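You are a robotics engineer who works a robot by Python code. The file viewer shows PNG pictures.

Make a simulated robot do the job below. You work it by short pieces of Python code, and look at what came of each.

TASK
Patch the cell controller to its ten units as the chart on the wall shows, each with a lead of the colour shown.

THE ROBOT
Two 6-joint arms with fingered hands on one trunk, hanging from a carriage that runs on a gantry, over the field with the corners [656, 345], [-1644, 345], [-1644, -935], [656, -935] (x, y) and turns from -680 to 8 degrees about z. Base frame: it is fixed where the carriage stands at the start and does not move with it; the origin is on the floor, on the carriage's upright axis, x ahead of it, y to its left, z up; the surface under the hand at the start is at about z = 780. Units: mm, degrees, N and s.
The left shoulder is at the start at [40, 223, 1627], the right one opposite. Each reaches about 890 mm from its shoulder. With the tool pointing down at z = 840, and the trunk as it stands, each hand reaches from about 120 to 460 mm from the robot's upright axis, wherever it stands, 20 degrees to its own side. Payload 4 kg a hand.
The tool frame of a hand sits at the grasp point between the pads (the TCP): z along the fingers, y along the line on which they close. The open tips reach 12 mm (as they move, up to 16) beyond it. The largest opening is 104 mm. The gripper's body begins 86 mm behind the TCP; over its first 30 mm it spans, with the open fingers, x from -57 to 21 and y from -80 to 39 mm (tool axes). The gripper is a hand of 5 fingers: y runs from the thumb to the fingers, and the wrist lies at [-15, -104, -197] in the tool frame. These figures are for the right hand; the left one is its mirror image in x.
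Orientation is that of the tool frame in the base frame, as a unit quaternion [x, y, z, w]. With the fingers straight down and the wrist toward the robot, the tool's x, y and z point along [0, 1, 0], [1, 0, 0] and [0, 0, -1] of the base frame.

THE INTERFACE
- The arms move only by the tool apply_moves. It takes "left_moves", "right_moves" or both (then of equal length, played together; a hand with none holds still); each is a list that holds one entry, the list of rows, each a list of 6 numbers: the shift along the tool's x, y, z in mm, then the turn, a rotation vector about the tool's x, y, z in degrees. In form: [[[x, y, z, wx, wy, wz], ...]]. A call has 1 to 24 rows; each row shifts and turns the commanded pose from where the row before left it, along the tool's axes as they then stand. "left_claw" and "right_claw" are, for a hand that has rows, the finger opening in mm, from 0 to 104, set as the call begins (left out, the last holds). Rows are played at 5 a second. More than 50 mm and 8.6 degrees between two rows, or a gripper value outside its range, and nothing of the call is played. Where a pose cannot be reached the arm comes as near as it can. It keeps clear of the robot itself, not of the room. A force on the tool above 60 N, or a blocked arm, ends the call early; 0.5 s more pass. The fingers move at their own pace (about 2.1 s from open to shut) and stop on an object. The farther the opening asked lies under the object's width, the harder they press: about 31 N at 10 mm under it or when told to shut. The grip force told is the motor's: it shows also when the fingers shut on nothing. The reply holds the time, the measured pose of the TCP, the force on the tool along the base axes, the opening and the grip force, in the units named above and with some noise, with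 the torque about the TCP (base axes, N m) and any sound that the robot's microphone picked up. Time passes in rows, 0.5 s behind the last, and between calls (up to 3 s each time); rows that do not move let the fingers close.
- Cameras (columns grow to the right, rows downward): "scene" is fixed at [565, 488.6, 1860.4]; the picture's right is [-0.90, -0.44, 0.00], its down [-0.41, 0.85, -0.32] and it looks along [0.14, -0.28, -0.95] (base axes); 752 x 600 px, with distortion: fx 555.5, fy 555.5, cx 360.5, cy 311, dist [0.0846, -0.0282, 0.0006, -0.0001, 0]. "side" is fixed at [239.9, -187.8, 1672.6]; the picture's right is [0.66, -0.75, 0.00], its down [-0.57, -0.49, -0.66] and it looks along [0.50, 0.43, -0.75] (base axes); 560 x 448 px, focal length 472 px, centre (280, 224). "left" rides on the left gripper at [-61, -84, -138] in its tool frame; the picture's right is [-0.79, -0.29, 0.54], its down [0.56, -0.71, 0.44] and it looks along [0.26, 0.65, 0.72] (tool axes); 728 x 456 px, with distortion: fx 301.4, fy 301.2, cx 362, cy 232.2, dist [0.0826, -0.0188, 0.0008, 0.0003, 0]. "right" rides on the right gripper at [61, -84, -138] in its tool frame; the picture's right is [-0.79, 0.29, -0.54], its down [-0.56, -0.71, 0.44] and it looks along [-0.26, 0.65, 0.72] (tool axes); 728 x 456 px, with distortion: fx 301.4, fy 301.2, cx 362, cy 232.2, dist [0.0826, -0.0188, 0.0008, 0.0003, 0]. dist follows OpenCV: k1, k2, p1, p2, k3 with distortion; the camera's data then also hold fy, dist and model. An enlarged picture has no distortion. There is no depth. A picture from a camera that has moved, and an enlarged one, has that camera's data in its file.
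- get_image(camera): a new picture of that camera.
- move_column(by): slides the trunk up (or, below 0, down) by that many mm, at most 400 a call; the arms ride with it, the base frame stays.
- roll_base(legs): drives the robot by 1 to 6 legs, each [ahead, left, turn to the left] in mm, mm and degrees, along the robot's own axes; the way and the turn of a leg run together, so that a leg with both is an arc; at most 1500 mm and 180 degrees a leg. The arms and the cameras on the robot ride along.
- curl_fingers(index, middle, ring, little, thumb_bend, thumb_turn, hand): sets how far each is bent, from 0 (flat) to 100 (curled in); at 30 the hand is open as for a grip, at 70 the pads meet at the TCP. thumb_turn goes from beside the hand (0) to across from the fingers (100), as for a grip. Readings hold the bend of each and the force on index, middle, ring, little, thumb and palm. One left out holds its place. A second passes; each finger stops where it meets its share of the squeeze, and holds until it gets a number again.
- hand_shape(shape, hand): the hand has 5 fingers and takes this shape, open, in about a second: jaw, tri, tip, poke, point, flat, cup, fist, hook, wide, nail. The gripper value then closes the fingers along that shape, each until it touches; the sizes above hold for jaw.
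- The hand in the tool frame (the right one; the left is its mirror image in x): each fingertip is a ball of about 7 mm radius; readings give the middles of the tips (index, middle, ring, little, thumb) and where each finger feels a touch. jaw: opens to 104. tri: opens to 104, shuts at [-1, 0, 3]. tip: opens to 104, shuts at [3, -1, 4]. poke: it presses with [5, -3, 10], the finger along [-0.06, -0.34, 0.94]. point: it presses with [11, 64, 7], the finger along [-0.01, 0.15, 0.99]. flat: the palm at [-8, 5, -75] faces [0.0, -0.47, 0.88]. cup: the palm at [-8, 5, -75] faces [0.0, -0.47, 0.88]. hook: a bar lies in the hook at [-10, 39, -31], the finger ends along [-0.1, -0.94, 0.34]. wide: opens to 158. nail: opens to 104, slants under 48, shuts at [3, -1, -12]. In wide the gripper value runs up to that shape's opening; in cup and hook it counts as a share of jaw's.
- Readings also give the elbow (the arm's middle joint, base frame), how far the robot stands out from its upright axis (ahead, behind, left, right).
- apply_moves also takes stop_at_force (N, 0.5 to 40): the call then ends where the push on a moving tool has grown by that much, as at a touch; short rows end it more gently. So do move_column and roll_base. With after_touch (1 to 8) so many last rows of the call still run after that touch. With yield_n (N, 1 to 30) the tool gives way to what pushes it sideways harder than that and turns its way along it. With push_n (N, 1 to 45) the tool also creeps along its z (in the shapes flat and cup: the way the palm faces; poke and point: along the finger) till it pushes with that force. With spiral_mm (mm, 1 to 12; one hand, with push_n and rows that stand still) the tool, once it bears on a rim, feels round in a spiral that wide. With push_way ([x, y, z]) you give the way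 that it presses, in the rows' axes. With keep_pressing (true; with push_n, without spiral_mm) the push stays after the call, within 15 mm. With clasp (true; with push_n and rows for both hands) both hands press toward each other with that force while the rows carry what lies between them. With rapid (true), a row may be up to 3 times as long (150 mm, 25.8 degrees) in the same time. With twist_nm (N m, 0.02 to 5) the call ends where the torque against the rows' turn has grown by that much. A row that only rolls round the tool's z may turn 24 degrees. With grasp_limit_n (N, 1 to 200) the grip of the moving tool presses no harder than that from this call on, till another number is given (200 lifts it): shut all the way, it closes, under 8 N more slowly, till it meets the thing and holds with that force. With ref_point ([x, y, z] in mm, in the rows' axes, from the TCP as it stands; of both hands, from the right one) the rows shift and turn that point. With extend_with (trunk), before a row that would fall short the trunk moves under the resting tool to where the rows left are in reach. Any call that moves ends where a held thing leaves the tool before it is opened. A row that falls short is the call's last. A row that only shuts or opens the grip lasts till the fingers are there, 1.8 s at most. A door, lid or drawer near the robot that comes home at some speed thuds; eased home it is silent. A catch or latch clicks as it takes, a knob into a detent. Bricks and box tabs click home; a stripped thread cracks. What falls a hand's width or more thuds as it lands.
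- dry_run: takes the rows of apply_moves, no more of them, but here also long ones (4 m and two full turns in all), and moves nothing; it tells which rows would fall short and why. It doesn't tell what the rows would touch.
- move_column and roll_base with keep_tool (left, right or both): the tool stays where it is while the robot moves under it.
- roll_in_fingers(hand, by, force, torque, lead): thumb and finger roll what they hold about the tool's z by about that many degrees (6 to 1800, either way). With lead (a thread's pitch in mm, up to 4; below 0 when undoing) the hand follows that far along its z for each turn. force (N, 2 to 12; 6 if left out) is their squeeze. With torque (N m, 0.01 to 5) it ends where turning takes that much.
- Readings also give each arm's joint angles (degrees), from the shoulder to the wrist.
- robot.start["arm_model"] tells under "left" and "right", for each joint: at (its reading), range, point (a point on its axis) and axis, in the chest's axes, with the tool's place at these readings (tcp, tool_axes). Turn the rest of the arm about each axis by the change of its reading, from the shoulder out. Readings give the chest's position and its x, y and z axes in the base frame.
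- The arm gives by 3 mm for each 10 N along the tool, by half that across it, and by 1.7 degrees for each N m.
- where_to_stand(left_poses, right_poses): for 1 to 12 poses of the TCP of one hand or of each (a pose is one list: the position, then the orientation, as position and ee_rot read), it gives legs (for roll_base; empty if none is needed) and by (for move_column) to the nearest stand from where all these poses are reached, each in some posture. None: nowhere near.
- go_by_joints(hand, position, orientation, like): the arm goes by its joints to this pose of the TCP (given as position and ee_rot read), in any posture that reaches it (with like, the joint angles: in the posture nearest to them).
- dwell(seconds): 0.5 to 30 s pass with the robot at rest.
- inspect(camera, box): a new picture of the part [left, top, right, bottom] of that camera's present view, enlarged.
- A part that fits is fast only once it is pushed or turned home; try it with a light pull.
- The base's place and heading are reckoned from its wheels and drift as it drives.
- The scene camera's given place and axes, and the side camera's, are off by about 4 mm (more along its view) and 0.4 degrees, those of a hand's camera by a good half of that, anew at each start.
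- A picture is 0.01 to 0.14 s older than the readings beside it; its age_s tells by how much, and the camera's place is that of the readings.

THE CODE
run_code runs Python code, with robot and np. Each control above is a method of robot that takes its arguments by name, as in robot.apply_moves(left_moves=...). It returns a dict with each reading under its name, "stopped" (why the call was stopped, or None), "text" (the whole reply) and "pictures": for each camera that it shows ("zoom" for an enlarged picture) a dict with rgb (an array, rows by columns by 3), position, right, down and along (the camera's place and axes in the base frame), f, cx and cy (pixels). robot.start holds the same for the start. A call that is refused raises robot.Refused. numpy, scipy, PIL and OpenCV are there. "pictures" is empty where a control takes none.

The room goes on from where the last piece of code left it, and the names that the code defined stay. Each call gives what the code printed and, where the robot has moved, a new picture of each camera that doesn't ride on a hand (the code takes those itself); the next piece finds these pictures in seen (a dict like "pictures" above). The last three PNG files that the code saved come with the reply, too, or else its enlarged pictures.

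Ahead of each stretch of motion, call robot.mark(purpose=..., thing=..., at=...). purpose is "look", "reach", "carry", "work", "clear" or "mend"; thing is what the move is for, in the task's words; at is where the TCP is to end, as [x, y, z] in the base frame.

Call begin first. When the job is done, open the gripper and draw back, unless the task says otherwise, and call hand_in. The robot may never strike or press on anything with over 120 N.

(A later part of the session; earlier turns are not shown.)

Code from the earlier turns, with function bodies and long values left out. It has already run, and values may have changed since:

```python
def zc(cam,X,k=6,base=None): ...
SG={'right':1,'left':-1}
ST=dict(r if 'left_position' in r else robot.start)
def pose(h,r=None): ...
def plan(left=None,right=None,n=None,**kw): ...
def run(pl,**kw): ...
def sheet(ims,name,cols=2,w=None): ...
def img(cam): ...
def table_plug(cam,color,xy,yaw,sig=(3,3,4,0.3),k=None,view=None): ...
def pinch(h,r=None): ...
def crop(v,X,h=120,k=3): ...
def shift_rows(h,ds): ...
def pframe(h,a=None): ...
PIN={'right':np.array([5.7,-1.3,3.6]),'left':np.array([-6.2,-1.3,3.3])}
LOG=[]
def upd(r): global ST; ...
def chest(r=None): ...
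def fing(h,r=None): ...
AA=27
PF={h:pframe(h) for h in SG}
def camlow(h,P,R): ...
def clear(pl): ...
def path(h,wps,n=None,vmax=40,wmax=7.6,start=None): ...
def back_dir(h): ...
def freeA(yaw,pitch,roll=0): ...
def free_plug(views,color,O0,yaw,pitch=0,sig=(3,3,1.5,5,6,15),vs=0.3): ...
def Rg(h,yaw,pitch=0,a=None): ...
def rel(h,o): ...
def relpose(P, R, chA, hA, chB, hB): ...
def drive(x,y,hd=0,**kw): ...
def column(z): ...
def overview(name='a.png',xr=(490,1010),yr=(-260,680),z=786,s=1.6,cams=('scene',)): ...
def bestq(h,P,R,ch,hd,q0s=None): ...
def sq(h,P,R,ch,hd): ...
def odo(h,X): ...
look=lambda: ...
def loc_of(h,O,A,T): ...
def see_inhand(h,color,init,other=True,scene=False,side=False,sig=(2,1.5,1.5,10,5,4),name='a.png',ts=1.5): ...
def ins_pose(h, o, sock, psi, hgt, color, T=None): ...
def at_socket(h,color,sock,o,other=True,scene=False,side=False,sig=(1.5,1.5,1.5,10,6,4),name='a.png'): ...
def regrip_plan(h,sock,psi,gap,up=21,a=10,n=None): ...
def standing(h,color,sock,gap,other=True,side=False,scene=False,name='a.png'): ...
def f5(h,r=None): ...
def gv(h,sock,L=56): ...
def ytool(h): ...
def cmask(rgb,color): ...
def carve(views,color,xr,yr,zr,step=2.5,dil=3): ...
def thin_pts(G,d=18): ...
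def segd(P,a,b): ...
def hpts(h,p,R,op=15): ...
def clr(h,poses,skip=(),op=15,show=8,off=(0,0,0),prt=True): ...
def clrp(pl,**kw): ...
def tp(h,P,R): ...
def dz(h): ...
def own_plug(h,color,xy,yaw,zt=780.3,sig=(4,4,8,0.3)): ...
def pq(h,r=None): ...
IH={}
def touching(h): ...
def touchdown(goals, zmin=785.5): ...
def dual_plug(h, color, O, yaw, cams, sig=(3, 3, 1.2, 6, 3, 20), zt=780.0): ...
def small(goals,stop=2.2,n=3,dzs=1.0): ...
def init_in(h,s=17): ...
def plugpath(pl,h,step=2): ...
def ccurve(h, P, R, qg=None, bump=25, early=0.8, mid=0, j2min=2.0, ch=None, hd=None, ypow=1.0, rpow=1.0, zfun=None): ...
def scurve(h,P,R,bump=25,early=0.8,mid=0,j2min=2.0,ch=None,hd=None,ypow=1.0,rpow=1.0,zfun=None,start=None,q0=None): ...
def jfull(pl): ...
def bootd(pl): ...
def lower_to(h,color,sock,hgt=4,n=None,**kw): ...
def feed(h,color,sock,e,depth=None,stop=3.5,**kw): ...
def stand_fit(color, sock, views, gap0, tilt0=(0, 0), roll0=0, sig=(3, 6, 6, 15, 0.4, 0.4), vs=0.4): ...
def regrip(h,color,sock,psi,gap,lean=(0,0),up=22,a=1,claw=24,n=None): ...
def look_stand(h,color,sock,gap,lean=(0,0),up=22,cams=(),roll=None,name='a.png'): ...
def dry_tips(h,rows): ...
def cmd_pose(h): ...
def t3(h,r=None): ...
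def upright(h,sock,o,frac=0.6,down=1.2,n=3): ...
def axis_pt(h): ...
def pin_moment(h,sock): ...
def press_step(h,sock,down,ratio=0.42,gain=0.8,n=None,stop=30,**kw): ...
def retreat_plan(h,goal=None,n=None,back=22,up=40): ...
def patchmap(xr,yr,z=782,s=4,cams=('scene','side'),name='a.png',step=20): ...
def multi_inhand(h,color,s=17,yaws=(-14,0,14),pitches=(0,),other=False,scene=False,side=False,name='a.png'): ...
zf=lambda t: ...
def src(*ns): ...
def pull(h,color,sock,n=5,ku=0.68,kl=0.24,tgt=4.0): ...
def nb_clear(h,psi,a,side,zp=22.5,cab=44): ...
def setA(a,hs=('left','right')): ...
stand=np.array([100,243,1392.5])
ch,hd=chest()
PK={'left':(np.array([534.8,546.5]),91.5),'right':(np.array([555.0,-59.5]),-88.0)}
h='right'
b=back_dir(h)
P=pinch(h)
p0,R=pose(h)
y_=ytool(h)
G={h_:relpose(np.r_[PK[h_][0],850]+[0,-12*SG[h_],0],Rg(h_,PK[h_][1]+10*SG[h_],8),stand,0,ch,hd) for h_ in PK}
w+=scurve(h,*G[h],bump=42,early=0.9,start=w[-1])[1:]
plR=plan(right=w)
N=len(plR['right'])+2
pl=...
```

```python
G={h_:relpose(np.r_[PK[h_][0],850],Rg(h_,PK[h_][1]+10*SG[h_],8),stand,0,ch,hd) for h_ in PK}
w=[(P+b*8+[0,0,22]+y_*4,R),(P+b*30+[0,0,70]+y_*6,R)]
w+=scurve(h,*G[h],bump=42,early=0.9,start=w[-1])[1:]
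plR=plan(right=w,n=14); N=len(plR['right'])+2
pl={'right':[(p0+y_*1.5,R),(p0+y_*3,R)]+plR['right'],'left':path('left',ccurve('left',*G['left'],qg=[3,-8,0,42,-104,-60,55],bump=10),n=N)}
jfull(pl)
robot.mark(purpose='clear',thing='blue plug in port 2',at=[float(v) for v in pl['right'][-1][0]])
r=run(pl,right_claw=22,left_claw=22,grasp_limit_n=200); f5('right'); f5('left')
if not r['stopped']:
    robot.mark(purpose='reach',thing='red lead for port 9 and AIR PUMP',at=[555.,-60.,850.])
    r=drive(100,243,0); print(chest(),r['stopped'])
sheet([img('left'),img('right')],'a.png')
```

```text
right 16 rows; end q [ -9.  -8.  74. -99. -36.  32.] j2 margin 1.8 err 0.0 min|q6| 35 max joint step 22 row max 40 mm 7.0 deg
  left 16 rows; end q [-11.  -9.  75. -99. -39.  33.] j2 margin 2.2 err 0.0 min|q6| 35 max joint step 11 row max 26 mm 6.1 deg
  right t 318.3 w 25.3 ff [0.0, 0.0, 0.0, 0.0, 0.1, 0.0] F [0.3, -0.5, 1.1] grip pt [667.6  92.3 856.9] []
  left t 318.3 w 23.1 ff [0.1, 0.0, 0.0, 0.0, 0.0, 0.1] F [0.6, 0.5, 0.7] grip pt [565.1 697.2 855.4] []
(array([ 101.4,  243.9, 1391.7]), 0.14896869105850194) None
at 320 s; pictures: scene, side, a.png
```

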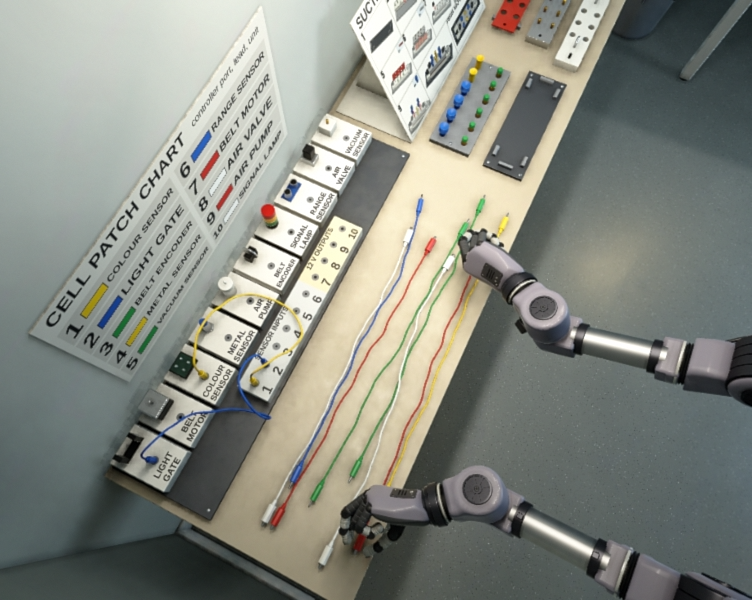

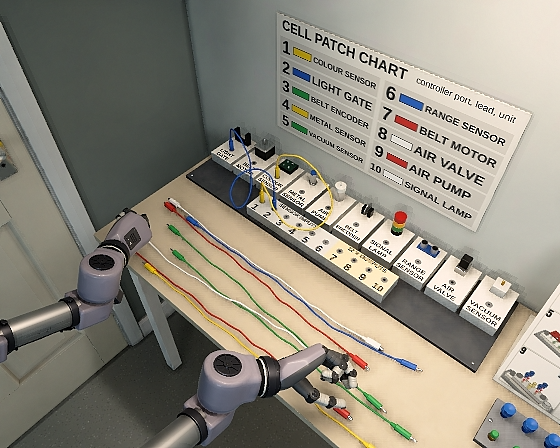

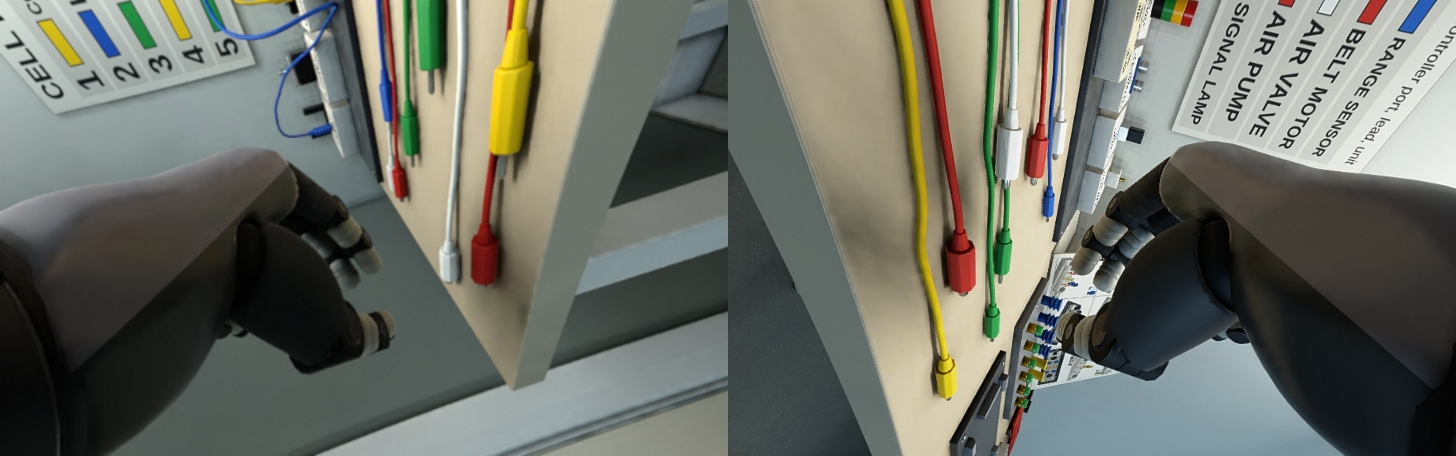

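```python
V1={}; M={}
for h_,xy,yw in (('left',(534.2,564.5),91.5),('right',(555.6,-77.5),-88)):
    M[h_]=own_plug(h_,'red',xy,yw,sig=(4,4,6,1.0)); V1[h_]=M[h_]['v']
mL=table_plug('scene','red',(535,564),91)
sheet(M['left']['ov']+M['right']['ov']+mL['ov'],'a.png',3)
for h_ in ('left','right'):
    upd(robot.curl_fingers(hand=h_,index=63,middle=93,thumb_bend=64,thumb_turn=95.4)); fing(h_)
```

```text
left own view: front [535.75 563.46 786.43] mid [536.23 546.46] yaw 91.6 sd [0.28 0.38 0.23 0.2 ] [(112, 143)]
right own view: front [555.67 -77.13 787.11] mid [555.07 -60.14] yaw -88.0 sd [0.3  0.39 0.21 0.2 ] [(117, 144)]
scene red front [534.7  562.55 786.5 ] yaw 91.5 sd [0.1  0.19 0.41 0.3 ] [(66, 98)]
  left bend [62.0, 84.0, 95.0, 96.0, 64.0, 97.0] tips [-6.9, 16.1, 3.2] [-6.5, -15.6, 3.0] ff 0.1 0.1 w 18.1 grip 0.1 F [0.2, -0.5, 0.4] touch [] tipsw [[552.4, 542.8, 848.6], [521.2, 548.4, 848.6]] 
  right bend [63.0, 85.0, 95.0, 96.0, 64.0, 97.0] tips [7.2, 15.7, 4.2] [6.2, -17.3, 3.0] ff 0.1 0.1 w 18.0 grip 0.1 F [0.2, 0.3, 0.2] touch [] tipsw [[575.2, -55.3, 848.7], [543.1, -62.8, 849.5]]
at 322 s; pictures: scene, side, a.png
```

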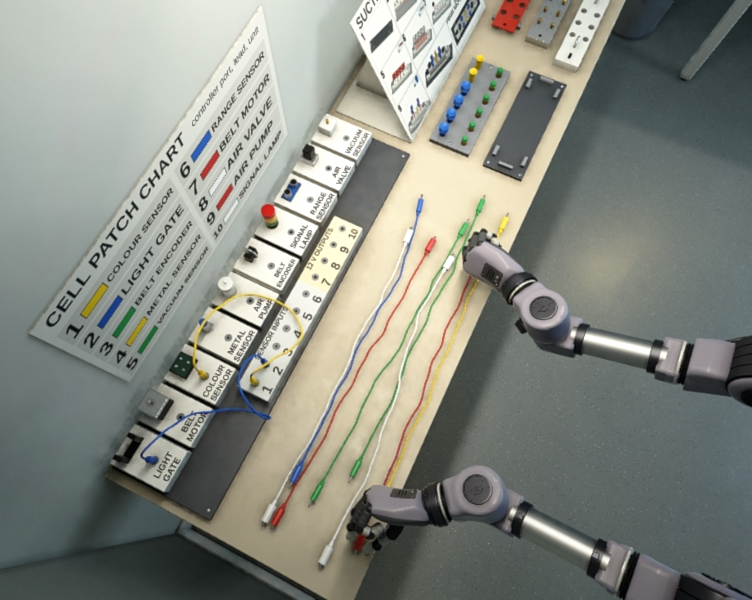

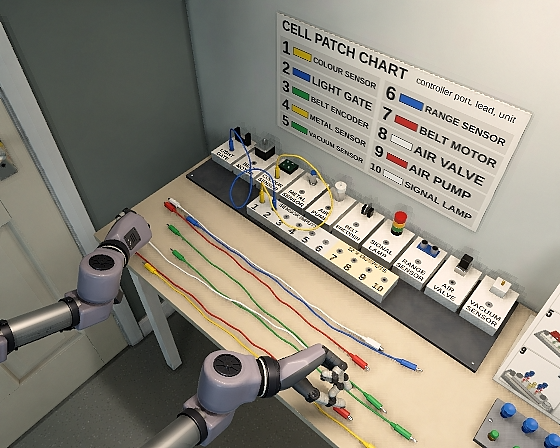

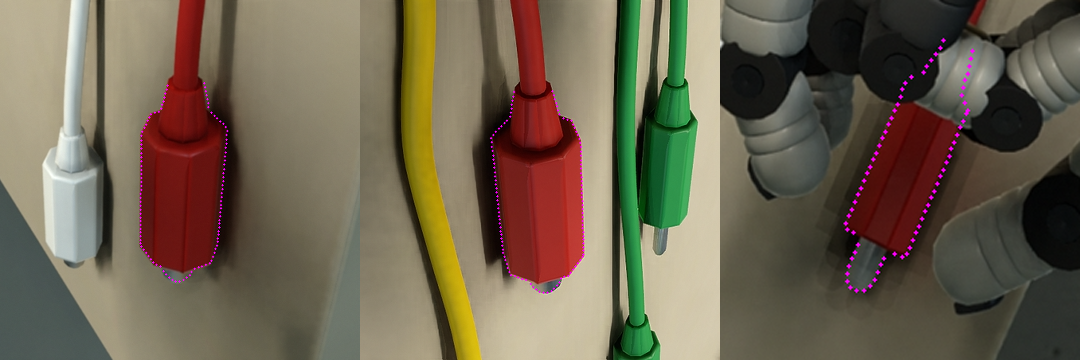

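```python
SP=18
def goal_of(h_,o,s=None): return (o['O']-o['A'][:,0]*(s or SP))[:2],Rg(h_,o['yaw'],0)
GO={h_:goal_of(h_,M[h_]) for h_ in M}
pl=plan(**{h_:[(np.r_[GO[h_][0],812],GO[h_][1]),(np.r_[GO[h_][0],798],GO[h_][1])] for h_ in GO},n=5); jfull(pl); clrp(pl,skip=('L9l','L9r'),show=10)
robot.mark(purpose='reach',thing='red lead, both plugs',at=[float(v) for v in np.r_[GO['right'][0],787]])
r=run(pl); M2={}
for h_ in GO:
    fing(h_); o=M[h_]; v=zc(h_,o['O']-o['A'][:,0]*20,4)
    M2[h_]=free_plug([v,V1[h_]],'red',o['O'],o['yaw'],0,sig=(2,2,1.0,2,0.5,5),vs=0.5); print('   mid',goal_of(h_,M2[h_])[0],'pinch',pinch(h_))
sheet(M2['left']['ov']+M2['right']['ov'],'a.png',4)
```

```text
left 5 rows; end q [   2.   -9.   47. -112.  -58.   51.] j2 margin 1.7 err 0.0 min|q6| 42 max joint step 9 row max 16 mm 3.9 deg
  right 5 rows; end q [   3.   -8.   46. -114.  -55.   52.] j2 margin 3.4 err 0.0 min|q6| 38 max joint step 9 row max 16 mm 4.0 deg
   left clear: >10
   right clear: >10
  left bend [62.0, 93.0, 95.0, 96.0, 64.0, 97.0] tips [-6.9, 16.1, 3.2] [-6.1, -17.0, 3.1] ff 0.0 0.0 w 18.2 grip 0.0 F [0.0, 1.0, -1.1] touch [] tipsw [[555.4, 545.0, 797.2], [522.3, 545.2, 797.7]] 
red front [535.47 563.13 788.46] yaw 90.7 pitch 0.4 roll 1.0 sd [0.25 0.52 0.1  0.34 0.21 1.1 ] [(40, 117), (102, 140)]
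   mid [535.71 545.14] pinch [537.98 545.33 797.69]
  right bend [63.0, 93.0, 95.0, 96.0, 64.0, 97.0] tips [7.2, 15.7, 4.2] [6.2, -17.3, 3.0] ff 0.0 0.0 w 18.1 grip 0.1 F [0.5, 0.6, 0.3] touch [] tipsw [[570.2, -57.2, 796.5], [537.2, -58.9, 797.3]] 
red front [557.63 -76.98 785.98] yaw -87.9 pitch 0.0 roll -2.5 sd [0.27 0.49 0.1  0.33 0.2  1.14] [(45, 118), (107, 144)]
   mid [556.98 -58.99] pinch [553.24 -58.35 797.87]
at 324 s; pictures: scene, side, a.png
```

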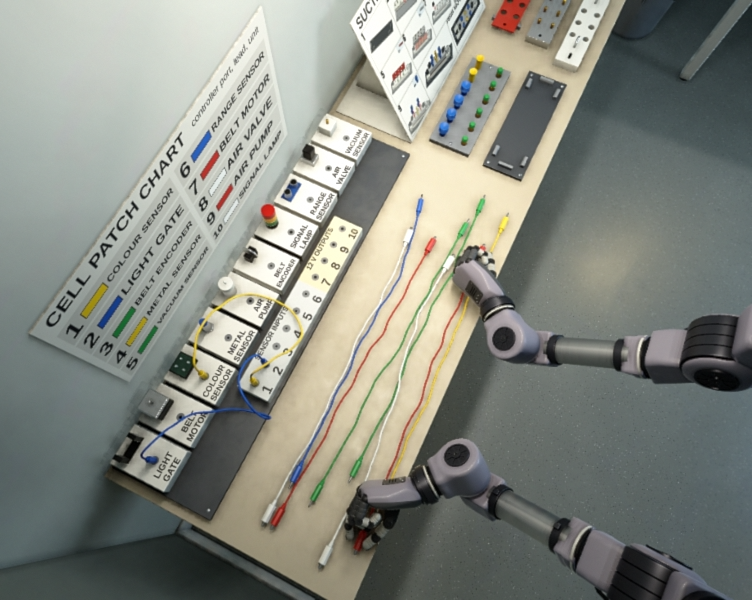

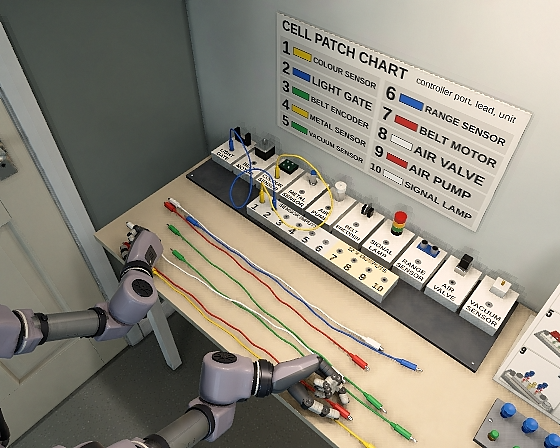

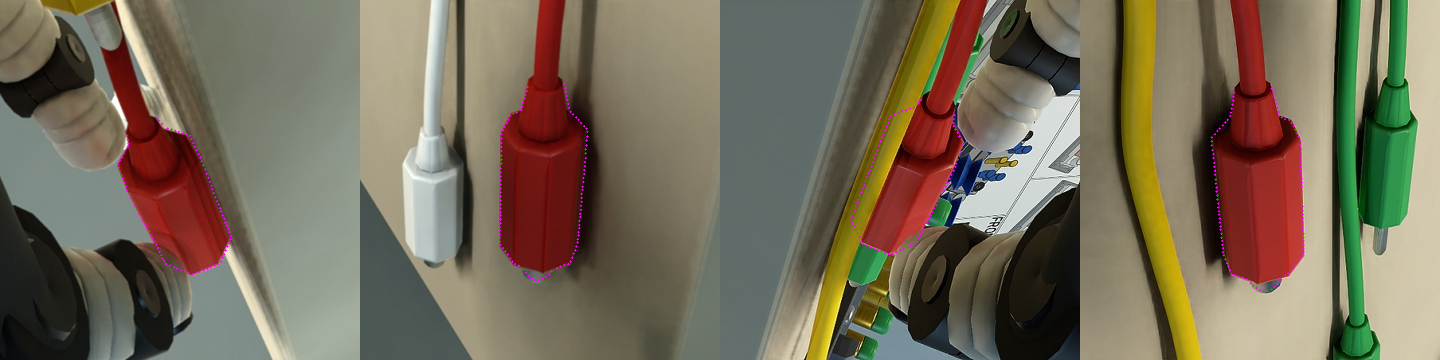

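```python
GO={'left':(np.array([535.2,545.2]),Rg('left',91.2,0)),'right':(np.array([556.2,-59.2]),Rg('right',-88,0))}
touchdown(GO,zmin=784.5)
for h_ in GO: print(h_,pinch(h_).round(1))
sheet([crop(zc(h_,pinch(h_),3),pinch(h_),200,1) for h_ in GO]+[crop(zc('scene',pinch(h_),6),pinch(h_),200,1) for h_ in GO],'a.png',4)
```

```text
left bend [61.0, 93.0, 95.0, 96.0, 62.0, 97.0] tips [-7.2, 18.4, 3.2] [-5.8, -17.4, 1.6] ff 0.6 0.6 w 21.4 grip 0.5 F [-0.6, 0.4, 1.5] touch [[-13.3, 19.0, 6.3], [-12.5, -15.9, 5.0]] tipsw [[555.8, 544.3, 786.0], [519.9, 543.8, 787.6]] stopped in row 3 (right hand): the force on the tool changed by as much as was asked; the commanded pose now lies on the row's line, as far along as the tool got
  right bend [62.0, 93.0, 95.0, 96.0, 64.0, 98.0] tips [6.9, 15.9, 5.4] [4.9, -15.4, 3.0] ff 1.2 0.1 w 17.5 grip 0.8 F [0.9, 0.4, 1.8] touch [[11.8, 16.6, 8.5]] tipsw [[573.4, -58.0, 785.8], [542.1, -58.4, 788.1]] stopped in row 3 (right hand): the force on the tool changed by as much as was asked; the commanded pose now lies on the row's line, as far along as the tool got
left [536.1 545.1 786.8]
right [556.2 -57.8 787.3]
at 328 s; pictures: scene, side, a.png
```

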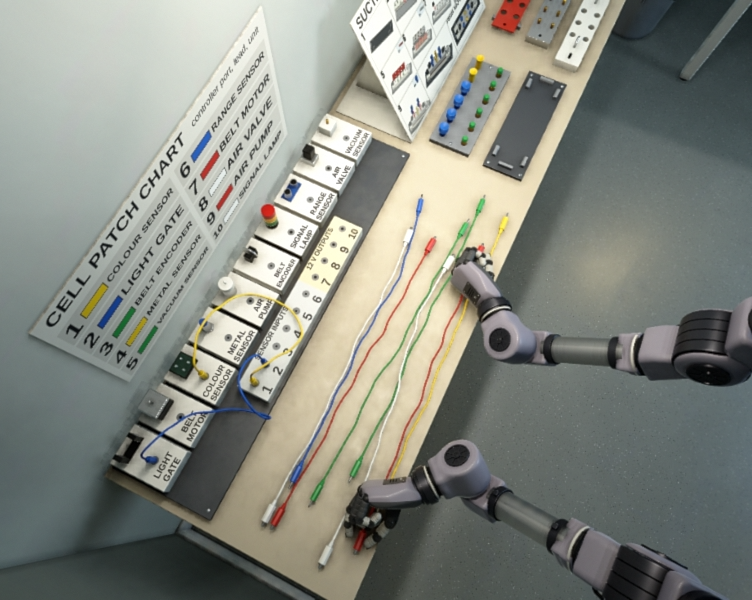

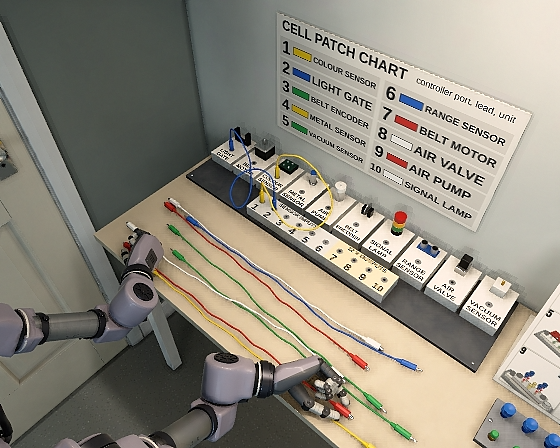

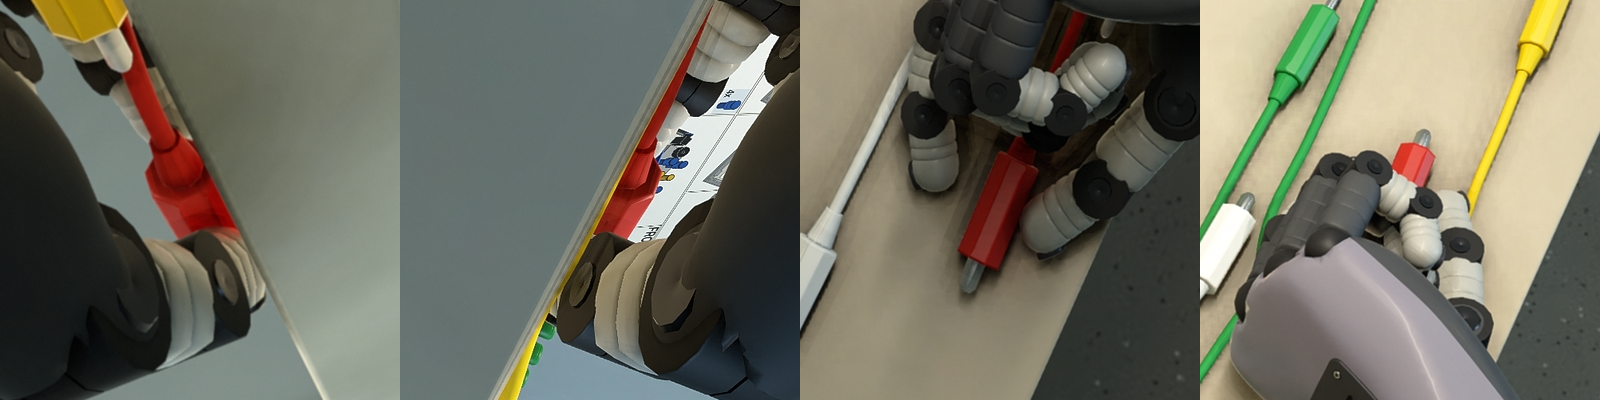

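```python
for h_ in ('left','right'):
    upd(robot.curl_fingers(hand=h_,index=69,thumb_bend=68.5,thumb_turn=95.4)); pq(h_)
for h_ in ('left','right'): fing(h_)
sheet([crop(zc(h_,pinch(h_),3),pinch(h_),200,1) for h_ in GO]+[crop(zc('scene',pinch(h_),6),pinch(h_),200,1) for h_ in GO],'a.png',4)
```

```text
left t 329.1 w 10.9 ff 1.4 1.8 F [-0.1, 0.8, 0.7] tips [[-5.8, 11.1, 4.8], [-5.6, -14.3, 2.7]]  I off(up-side,axial) [-2.  -1.3] T off(up-side,axial) [-3.   0.8] pinch [536.  545.1 786.7]  
  right t 330.2 w 9.1 ff 5.5 4.2 F [-0.5, 1.0, 1.9] tips [[6.6, 14.8, 7.5], [5.4, -8.0, 2.8]]  I off(up-side,axial) [-1.8 -0.8] T off(up-side,axial) [-1.8  0.7] pinch [554.2 -58.8 787.8]  
  left bend [67.0, 93.0, 95.0, 96.0, 65.0, 97.0] tips [-5.5, 9.7, 5.3] [-6.7, -15.2, 2.8] ff 2.0 3.4 w 9.5 grip 2.8 F [-0.1, 0.3, 1.7] touch [[-7.3, 4.9, 4.6], [-9.8, -10.7, 4.1]] tipsw [[547.2, 547.0, 787.2], [522.3, 544.7, 786.6]] 
  right bend [60.0, 93.0, 95.0, 96.0, 68.0, 98.0] tips [6.6, 14.8, 7.5] [5.4, -8.0, 2.8] ff 5.5 4.2 w 9.1 grip 4.8 F [-0.5, 1.0, 1.9] touch [[8.5, 12.4, 7.2], [6.9, -2.4, 4.2]] tipsw [[570.5, -61.2, 785.9], [547.4, -58.6, 788.3]]
at 330 s; pictures: scene, side, a.png
```

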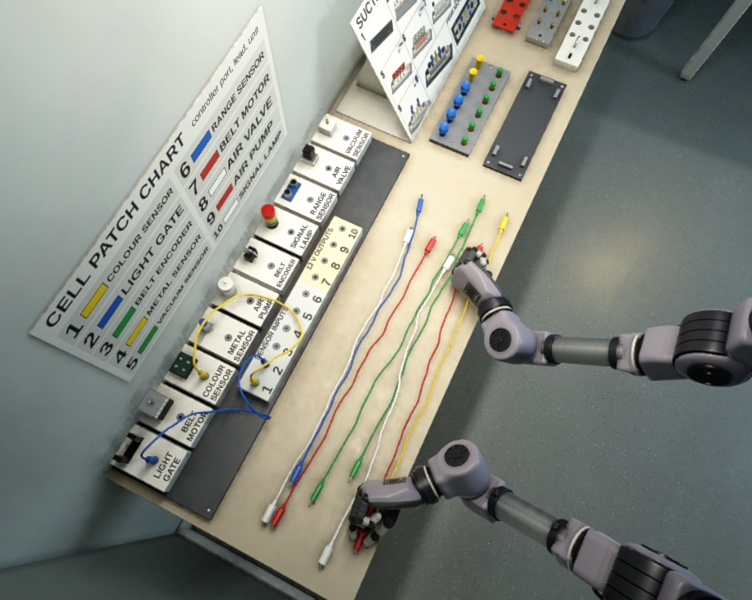

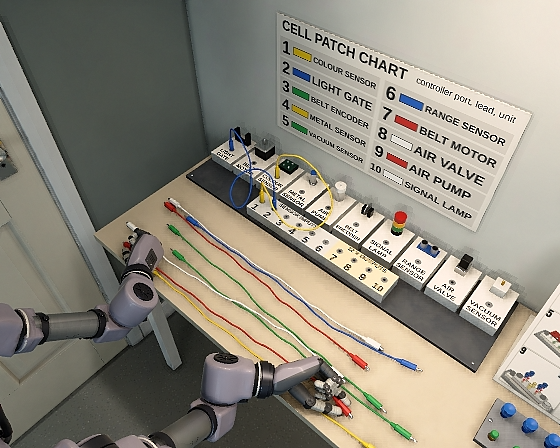

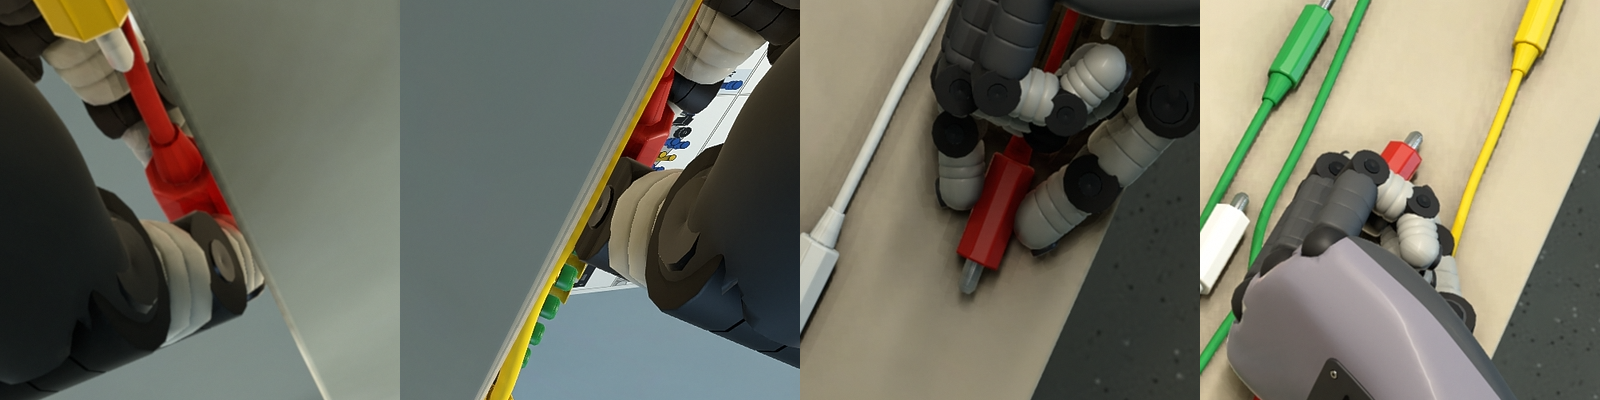

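```python
upd(robot.curl_fingers(hand='left',index=69.7,thumb_bend=69,thumb_turn=95.4)); pq('left')
robot.mark(purpose='carry',thing='red lead to AIR PUMP and port 9',at=[556.,-50.,812.])
r=upd(robot.apply_moves(left_moves=shift_rows('left',[[0,0,3],[0,-2,8],[0,-4,10],[0,-2,5]]),right_moves=shift_rows('right',[[0,0,3],[0,2,8],[0,4,10],[0,2,5]])))
for h_ in ('left','right'): pq(h_)
for h_ in ('left','right'): IH[h_]=multi_inhand(h_,'red',s=18,name={'left':'a.png','right':'b.png'}[h_])
```

```text
left t 331.7 w 8.1 ff 7.8 8.1 F [-0.5, 0.0, -0.2] tips [[-6.1, 11.8, 3.7], [-6.1, -10.8, 5.2]]  I off(up-side,axial) [-0.6  1.6] T off(up-side,axial) [ 0.9 -1.5] pinch [536.3 545.  786.8]  
  left t 333.0 w 8.1 ff 7.7 7.6 F [0.3, -0.2, -0.3] tips [[-6.1, 11.8, 3.7], [-6.1, -10.8, 5.2]]  I off(up-side,axial) [-0.2  1.6] T off(up-side,axial) [ 0.2 -1.9] pinch [534.5 538.3 812. ]  
  right t 333.0 w 17.4 ff 0.0 0.0 F [0.0, 0.0, -0.6] tips [[7.9, 20.7, 6.1], [5.3, -11.9, 3.0]]  pinch [554.8 -51.7 813.2]  
left x [ 2.74 -0.16 -1.61 -1.98  0.1   2.26  0.    0.    0.  ] sd [1.18 1.27 0.14 2.67 0.45 0.84 1.5  1.5  1.5 ] [(32, 135)] 
   tip [529.71 566.83 815.82] dir [-0.22  0.97 -0.  ] tilt 89.8 in tool: O [ 0.62 -4.68 23.39] d [ 0.29 -0.24  0.93]
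   pinch 20.7 behind the front; axis - pinch (base) [-0.29 -0.07  0.8 ]
right x [ 3.11 -1.42 -1.55  5.15  0.35 -8.5   0.    0.    0.  ] sd [2.47 1.16 0.58 6.14 1.71 3.07 1.5  1.5  1.5 ] [(16, 132)] 
   tip [556.7  -82.4  809.08] dir [-0.11 -0.99 -0.  ] tilt 89.8 in tool: O [ 2.83 -0.25 25.13] d [-0.28 -0.18  0.94]
   pinch 21.3 behind the front; axis - pinch (base) [-0.79  0.1  -2.32]
at 333 s; pictures: scene, side, a.png, b.png
```

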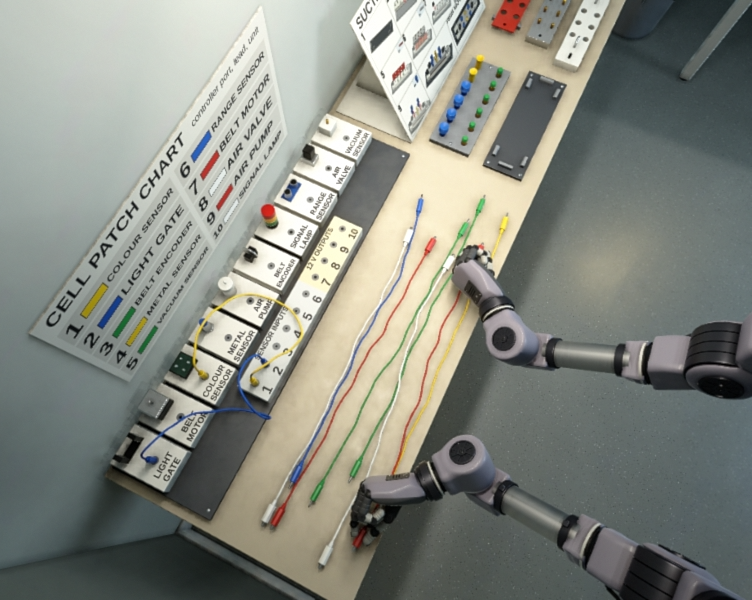

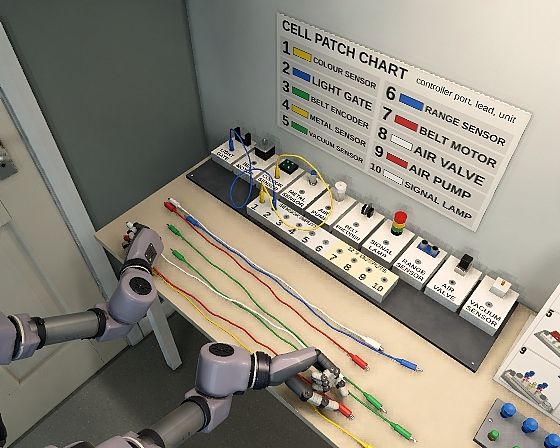

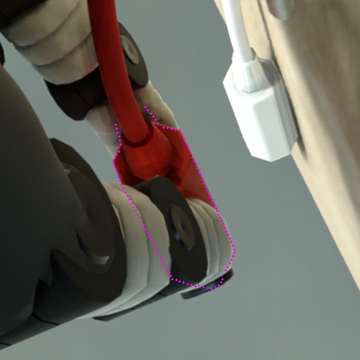

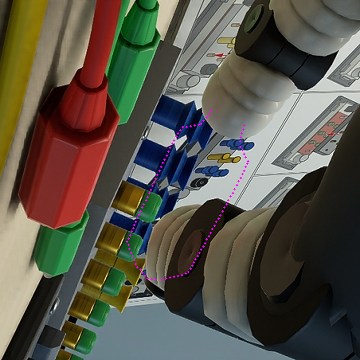

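```python
for l in LOG[-6:]:
    print(l['time_s'],l['right_shape'],l['right_bend'],l['right_gripper_width'],l['right_grip_force'],l['right_finger forces'],l['right_fingertips'][0],l['right_fingertips'][4],l.get('right_touch'),l['right_force'],[x for x in l['text'].split('\n') if not x.startswith(('time_s','left','right','trunk travel','robot x','stands out','chest '))])
print(LOG[-3]['text'])
o=own_plug('right','red',(556,-77),-92,sig=(4,4,8,1.0)); o2=table_plug('side','red',(556,-77),-92,sig=(3,3,8,0.3)); sheet(o['ov']+o2['ov'],'a.png')
```

```text
326.6 fingers [65.0, 93.0, 95.0, 96.0, 64.0, 98.0] 16.4 0.4 [0.1, 0.1, 0.0, 0.1, 0.1, 0.1] [6.8, 14.6, 3.7] [4.9, -15.4, 3.0] None [1.4, -0.4, 0.5] ["stopped in row 2 (left hand): the force on the tool changed by as much as was asked; the commanded pose now lies on the row's line, as far along as the tool got"]
327.8 fingers [62.0, 93.0, 95.0, 96.0, 64.0, 98.0] 17.5 0.8 [1.2, 0.1, 0.0, 0.0, 0.1, 0.0] [6.9, 15.9, 5.4] [4.9, -15.4, 3.0] [[11.8, 16.6, 8.5], None, None, None, None] [0.9, 0.4, 1.8] ["stopped in row 3 (right hand): the force on the tool changed by as much as was asked; the commanded pose now lies on the row's line, as far along as the tool got"]
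329.1 fingers [63.0, 93.0, 95.0, 96.0, 64.0, 98.0] 18.0 0.3 [0.4, 0.0, 0.1, 0.0, 0.1, 0.0] [6.7, 18.0, 3.7] [4.9, -15.4, 3.0] [[13.1, 15.7, 5.6], None, None, None, None] [-0.4, 0.3, 1.8] []
330.2 fingers [60.0, 93.0, 95.0, 96.0, 68.0, 98.0] 9.1 4.8 [5.5, 0.0, 0.0, 0.0, 4.2, 0.1] [6.6, 14.8, 7.5] [5.4, -8.0, 2.8] [[8.5, 12.4, 7.2], None, None, None, [6.9, -2.4, 4.2]] [-0.5, 1.0, 1.9] []
331.7 fingers [60.0, 93.0, 95.0, 96.0, 68.0, 98.0] 14.1 1.6 [3.1, 0.0, 0.1, 0.1, 0.0, 0.0] [6.5, 16.1, 5.9] [5.3, -11.9, 3.0] [[10.7, 18.5, 12.1], None, None, None, None] [-1.2, -0.4, 3.9] []
333.0 fingers [58.0, 93.0, 95.0, 96.0, 68.0, 98.0] 17.4 0.0 [0.0, 0.0, 0.1, 0.1, 0.0, 0.1] [7.9, 20.7, 6.1] [5.3, -11.9, 3.0] None [0.0, 0.0, -0.6] []
time_s: 330.2
left_position: [537.4, 543.7, 793.9]
left_ee_rot: [0.572, 0.565, 0.426, -0.415]
left_force: [-0.1, 0.3, 1.7]
left_mean force: [-0.1, 0.13, 0.58]
left_ft_torque: [-0.02, 0.02, -0.04]
left_gripper_width: 9.5
left_grip_force: 2.8
left_shape: fingers
left_bend: [67.0, 93.0, 95.0, 96.0, 65.0, 97.0]
left_finger forces: [2.0, 0.0, 0.0, 0.1, 3.4, 0.0]
left_fingertips: [[-5.5, 9.7, 5.3], [10.1, -13.0, -44.7], [26.0, -7.9, -55.0], [42.5, -9.9, -62.8], [-6.7, -15.2, 2.8]]
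left_touch: [[-7.3, 4.9, 4.6], -, -, -, [-9.8, -10.7, 4.1]]
left_joint angles: [2.7, -8.5, 0.0, 43.5, -113.4, -58.5, 53.6]
left_elbow: [189.8, 416.4, 1052.3]
right_position: [555.3, -56.9, 794.3]
right_ee_rot: [0.55, 0.585, -0.405, 0.438]
right_force: [-0.5, 1.0, 1.9]
right_mean force: [-0.12, 0.23, 1.08]
right_ft_torque: [-0.01, -0.03, -0.02]
right_gripper_width: 9.1
right_grip_force: 4.8
right_shape: fingers
right_bend: [60.0, 93.0, 95.0, 96.0, 68.0, 98.0]
right_finger forces: [5.5, 0.0, 0.0, 0.0, 4.2, 0.1]
right_fingertips: [[6.6, 14.8, 7.5], [-9.7, -12.7, -45.1], [-25.8, -6.4, -54.9], [-42.4, -10.0, -61.4], [5.4, -8.0, 2.8]]
right_touch: [[8.5, 12.4, 7.2], -, -, -, [6.9, -2.4, 4.2]]
right_joint angles: [4.3, -7.4, 0.0, 41.9, -115.1, -56.2, 54.5]
right_elbow: [198.8, 66.0, 1054.3]
trunk travel left (down, up): [-566.0, 234.0]
robot x, y, heading: [99.9, 243.1, 0.1]
stands out: [491.0, 94.0, 313.0, 316.0]
chest position: [101.3, 244.0, 1391.8]
chest axes: [[1.0, 0.0024, 0.0], [-0.0024, 1.0, 0.0], [0.0, 0.0, 1.0]]
right own view: front [561.49 -78.81 786.65] mid [561.38 -61.81] yaw -89.6 sd [0.36 0.71 0.45 0.07] [(83, 114)]
side red front [559.79 -78.07 786.51] yaw -89.8 sd [0.15 0.2  0.37 0.3 ] [(65, 92)]
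at 333 s; pictures: a.png
```

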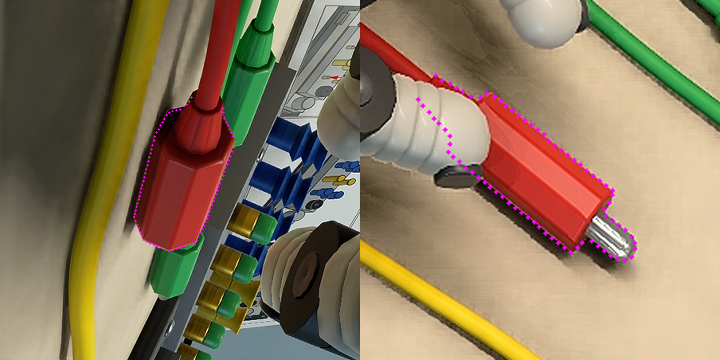

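```python
h='right'
robot.mark(purpose='mend',thing='red lead, right plug',at=[560.,-60.,794.])
upd(robot.curl_fingers(hand=h,index=63.5,thumb_bend=64.5,thumb_turn=95.0)); fing(h)
t=np.array(ST[h+'_fingertips']); R1=Rg(h,-89.7,0)
X=np.array([560.9,-60.4,787.6]); m=(t[0]+t[4])/2; Pg=X-R1@(m-PIN[h])
pl=plan(right=[(Pg+[0,0,12],R1),(Pg,R1)],n=4); pl[h].append(pl[h][-1]); r=run(pl); fing(h); print(Pg,pinch(h))
sheet([crop(zc(h,pinch(h),3),pinch(h),200,1),crop(zc('side',pinch(h),6),pinch(h),200,1)],'a.png',4)
```

```text
right bend [63.0, 93.0, 95.0, 96.0, 64.0, 97.0] tips [6.8, 16.6, 4.1] [5.1, -17.7, 3.2] ff 0.1 0.1 w 17.7 grip 0.0 F [-0.4, 0.3, 0.4] touch [] tipsw [[572.9, -50.7, 812.2], [538.7, -52.7, 813.9]] 
  right bend [63.0, 93.0, 95.0, 96.0, 64.0, 97.0] tips [6.8, 16.6, 4.1] [5.1, -17.7, 3.2] ff 0.0 0.1 w 17.7 grip 0.1 F [0.4, 0.4, -0.6] touch [] tipsw [[577.5, -60.2, 787.6], [543.2, -61.0, 789.1]] 
[560.15 -60.45 787.85] [559.64 -60.64 788.59]
at 335 s; pictures: scene, side, a.png
```

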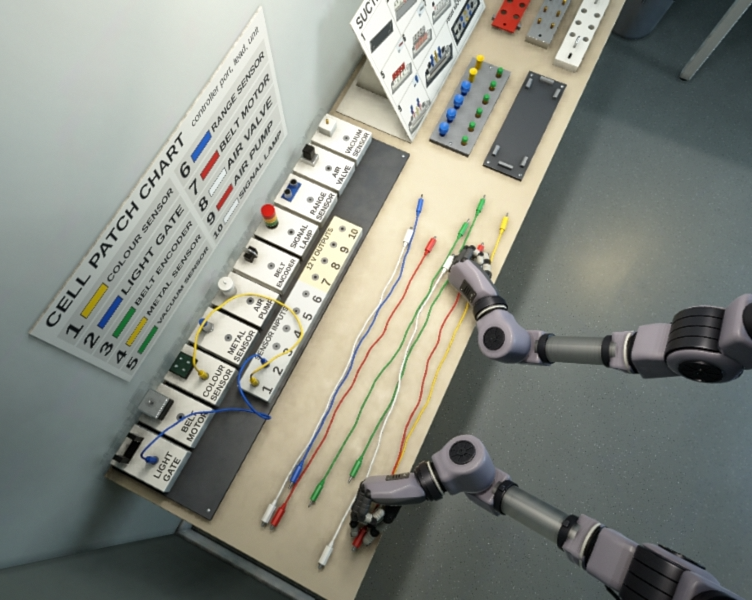

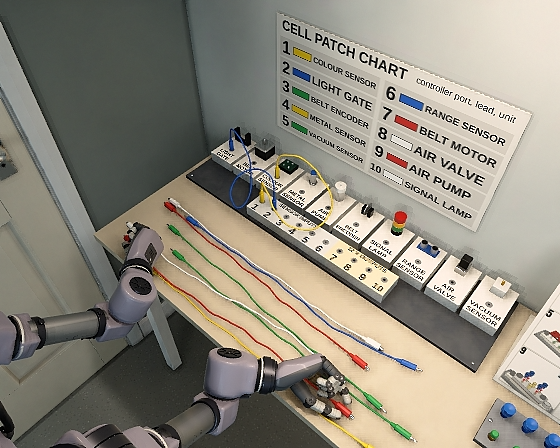

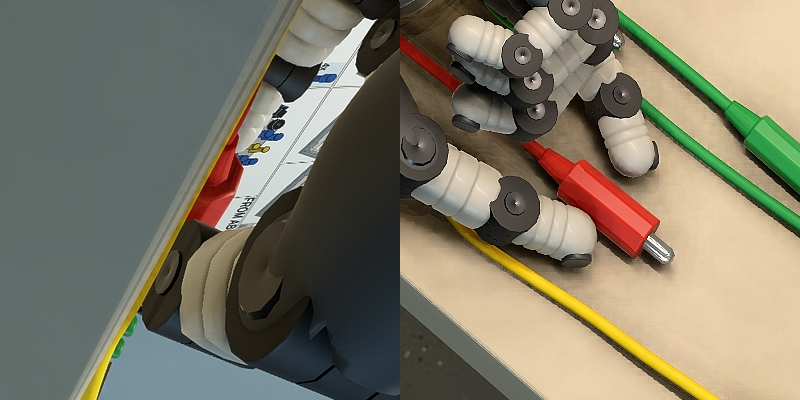

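```python
r=upd(robot.apply_moves(right_moves=shift_rows(h,[[0.5,0,-1.0]]))); fing(h)
upd(robot.curl_fingers(hand=h,index=69.6,thumb_bend=69,thumb_turn=95.0)); pq(h); fing(h)
sheet([crop(zc(h,pinch(h),3),pinch(h),200,1),crop(zc('side',pinch(h),6),pinch(h),200,1)],'a.png',4)
```

```text
right bend [63.0, 93.0, 95.0, 96.0, 64.0, 97.0] tips [6.8, 16.6, 4.1] [5.1, -17.7, 3.2] ff 0.3 0.6 w 17.8 grip 0.7 F [-0.7, -0.2, 0.4] touch [[13.5, -15.8, 5.1]] tipsw [[578.8, -60.0, 786.9], [544.5, -60.8, 788.5]] 
  right t 336.9 w 9.1 ff 4.1 5.5 F [-0.4, 0.1, 1.9] tips [[5.7, 10.3, 3.9], [6.5, -13.2, 4.7]]  I off(up-side,axial) [-0.7  1.3] T off(up-side,axial) [-1.4 -1.1] pinch [561.1 -60.4 788.3]  
  right bend [65.0, 93.0, 95.0, 96.0, 70.0, 97.0] tips [5.7, 10.3, 3.9] [6.5, -13.2, 4.7] ff 4.1 5.5 w 9.1 grip 4.7 F [-0.4, 0.1, 1.9] touch [[6.0, 5.8, 5.2], [8.2, -8.2, 4.2]] tipsw [[572.7, -60.2, 788.3], [549.3, -61.6, 787.1]]
at 337 s; pictures: scene, side, a.png
```

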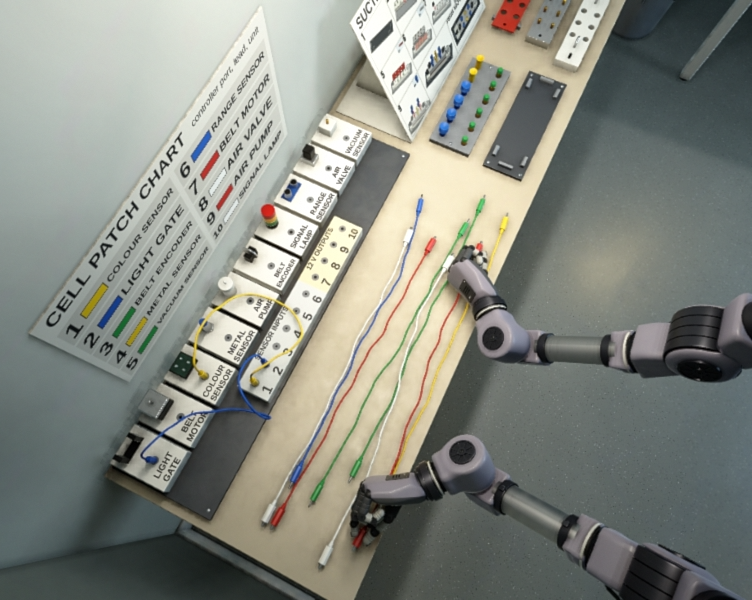

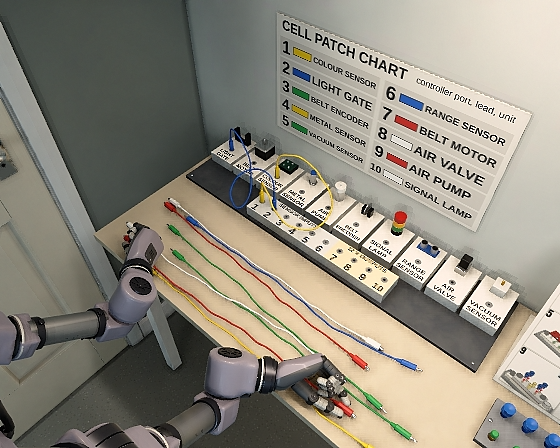

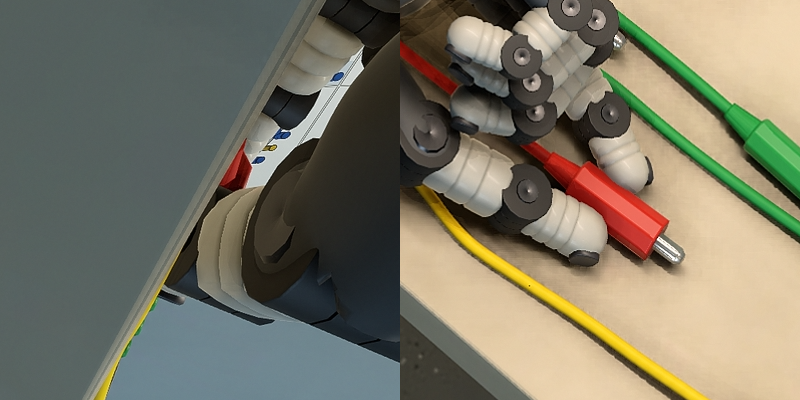

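```python
robot.mark(purpose='carry',thing='red lead to AIR PUMP and port 9',at=[560.,-52.,819.])
r=upd(robot.apply_moves(right_moves=shift_rows('right',[[0,0,3],[0,2,8],[0,4,10],[0,2,5]])))
for h_ in ('left','right'): pq(h_)
IH['right']=multi_inhand('right','red',s=18,side=True,name='b.png')
IH['left']=multi_inhand('left','red',s=18,scene=True,name='a.png')
```

```text
left t 338.1 w 8.1 ff 7.6 7.6 F [0.8, -0.2, -0.4] tips [[-6.1, 11.8, 3.7], [-6.1, -10.8, 5.2]]  I off(up-side,axial) [0.1 1.5] T off(up-side,axial) [-0.2 -1.6] pinch [534.7 538.3 812.5]  
  right t 338.1 w 9.1 ff 4.3 4.3 F [-0.1, -0.7, 0.5] tips [[5.7, 10.3, 3.9], [7.8, -13.5, 5.2]]  I off(up-side,axial) [-0.8  1. ] T off(up-side,axial) [-0.3 -1. ] pinch [560.  -52.1 813. ]  
right x [-0.7   1.68  0.36  9.08  0.14 -0.47 -0.85 -0.95 -1.05] sd [0.88 0.64 0.1  2.08 0.39 0.39 0.82 0.92 1.38] [(41, 120), (61, 92)] 
   tip [560.92 -80.47 809.61] dir [-0.01 -1.   -0.  ] tilt 89.9 in tool: O [ 2.15 -0.64 21.28] d [-0.29 -0.04  0.96]
   pinch 17.3 behind the front; axis - pinch (base) [ 1.68 -0.01 -0.44]
left x [ 1.09  0.96 -0.77  3.3   0.27 20.32  0.9   0.18 -0.11] sd [0.71 0.83 0.1  1.4  0.47 0.35 0.65 0.92 1.49] [(28, 104), (53, 100)] 
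   tip [540.68 566.28 815.46] dir [0.09 1.   0.  ] tilt 90.0 in tool: O [-0.45  2.16 22.83] d [0.29 0.08 0.95]
   pinch 19.3 behind the front; axis - pinch (base) [ 0.17 -0.02 -0.04]
at 338 s; pictures: scene, side, b.png, a.png
```

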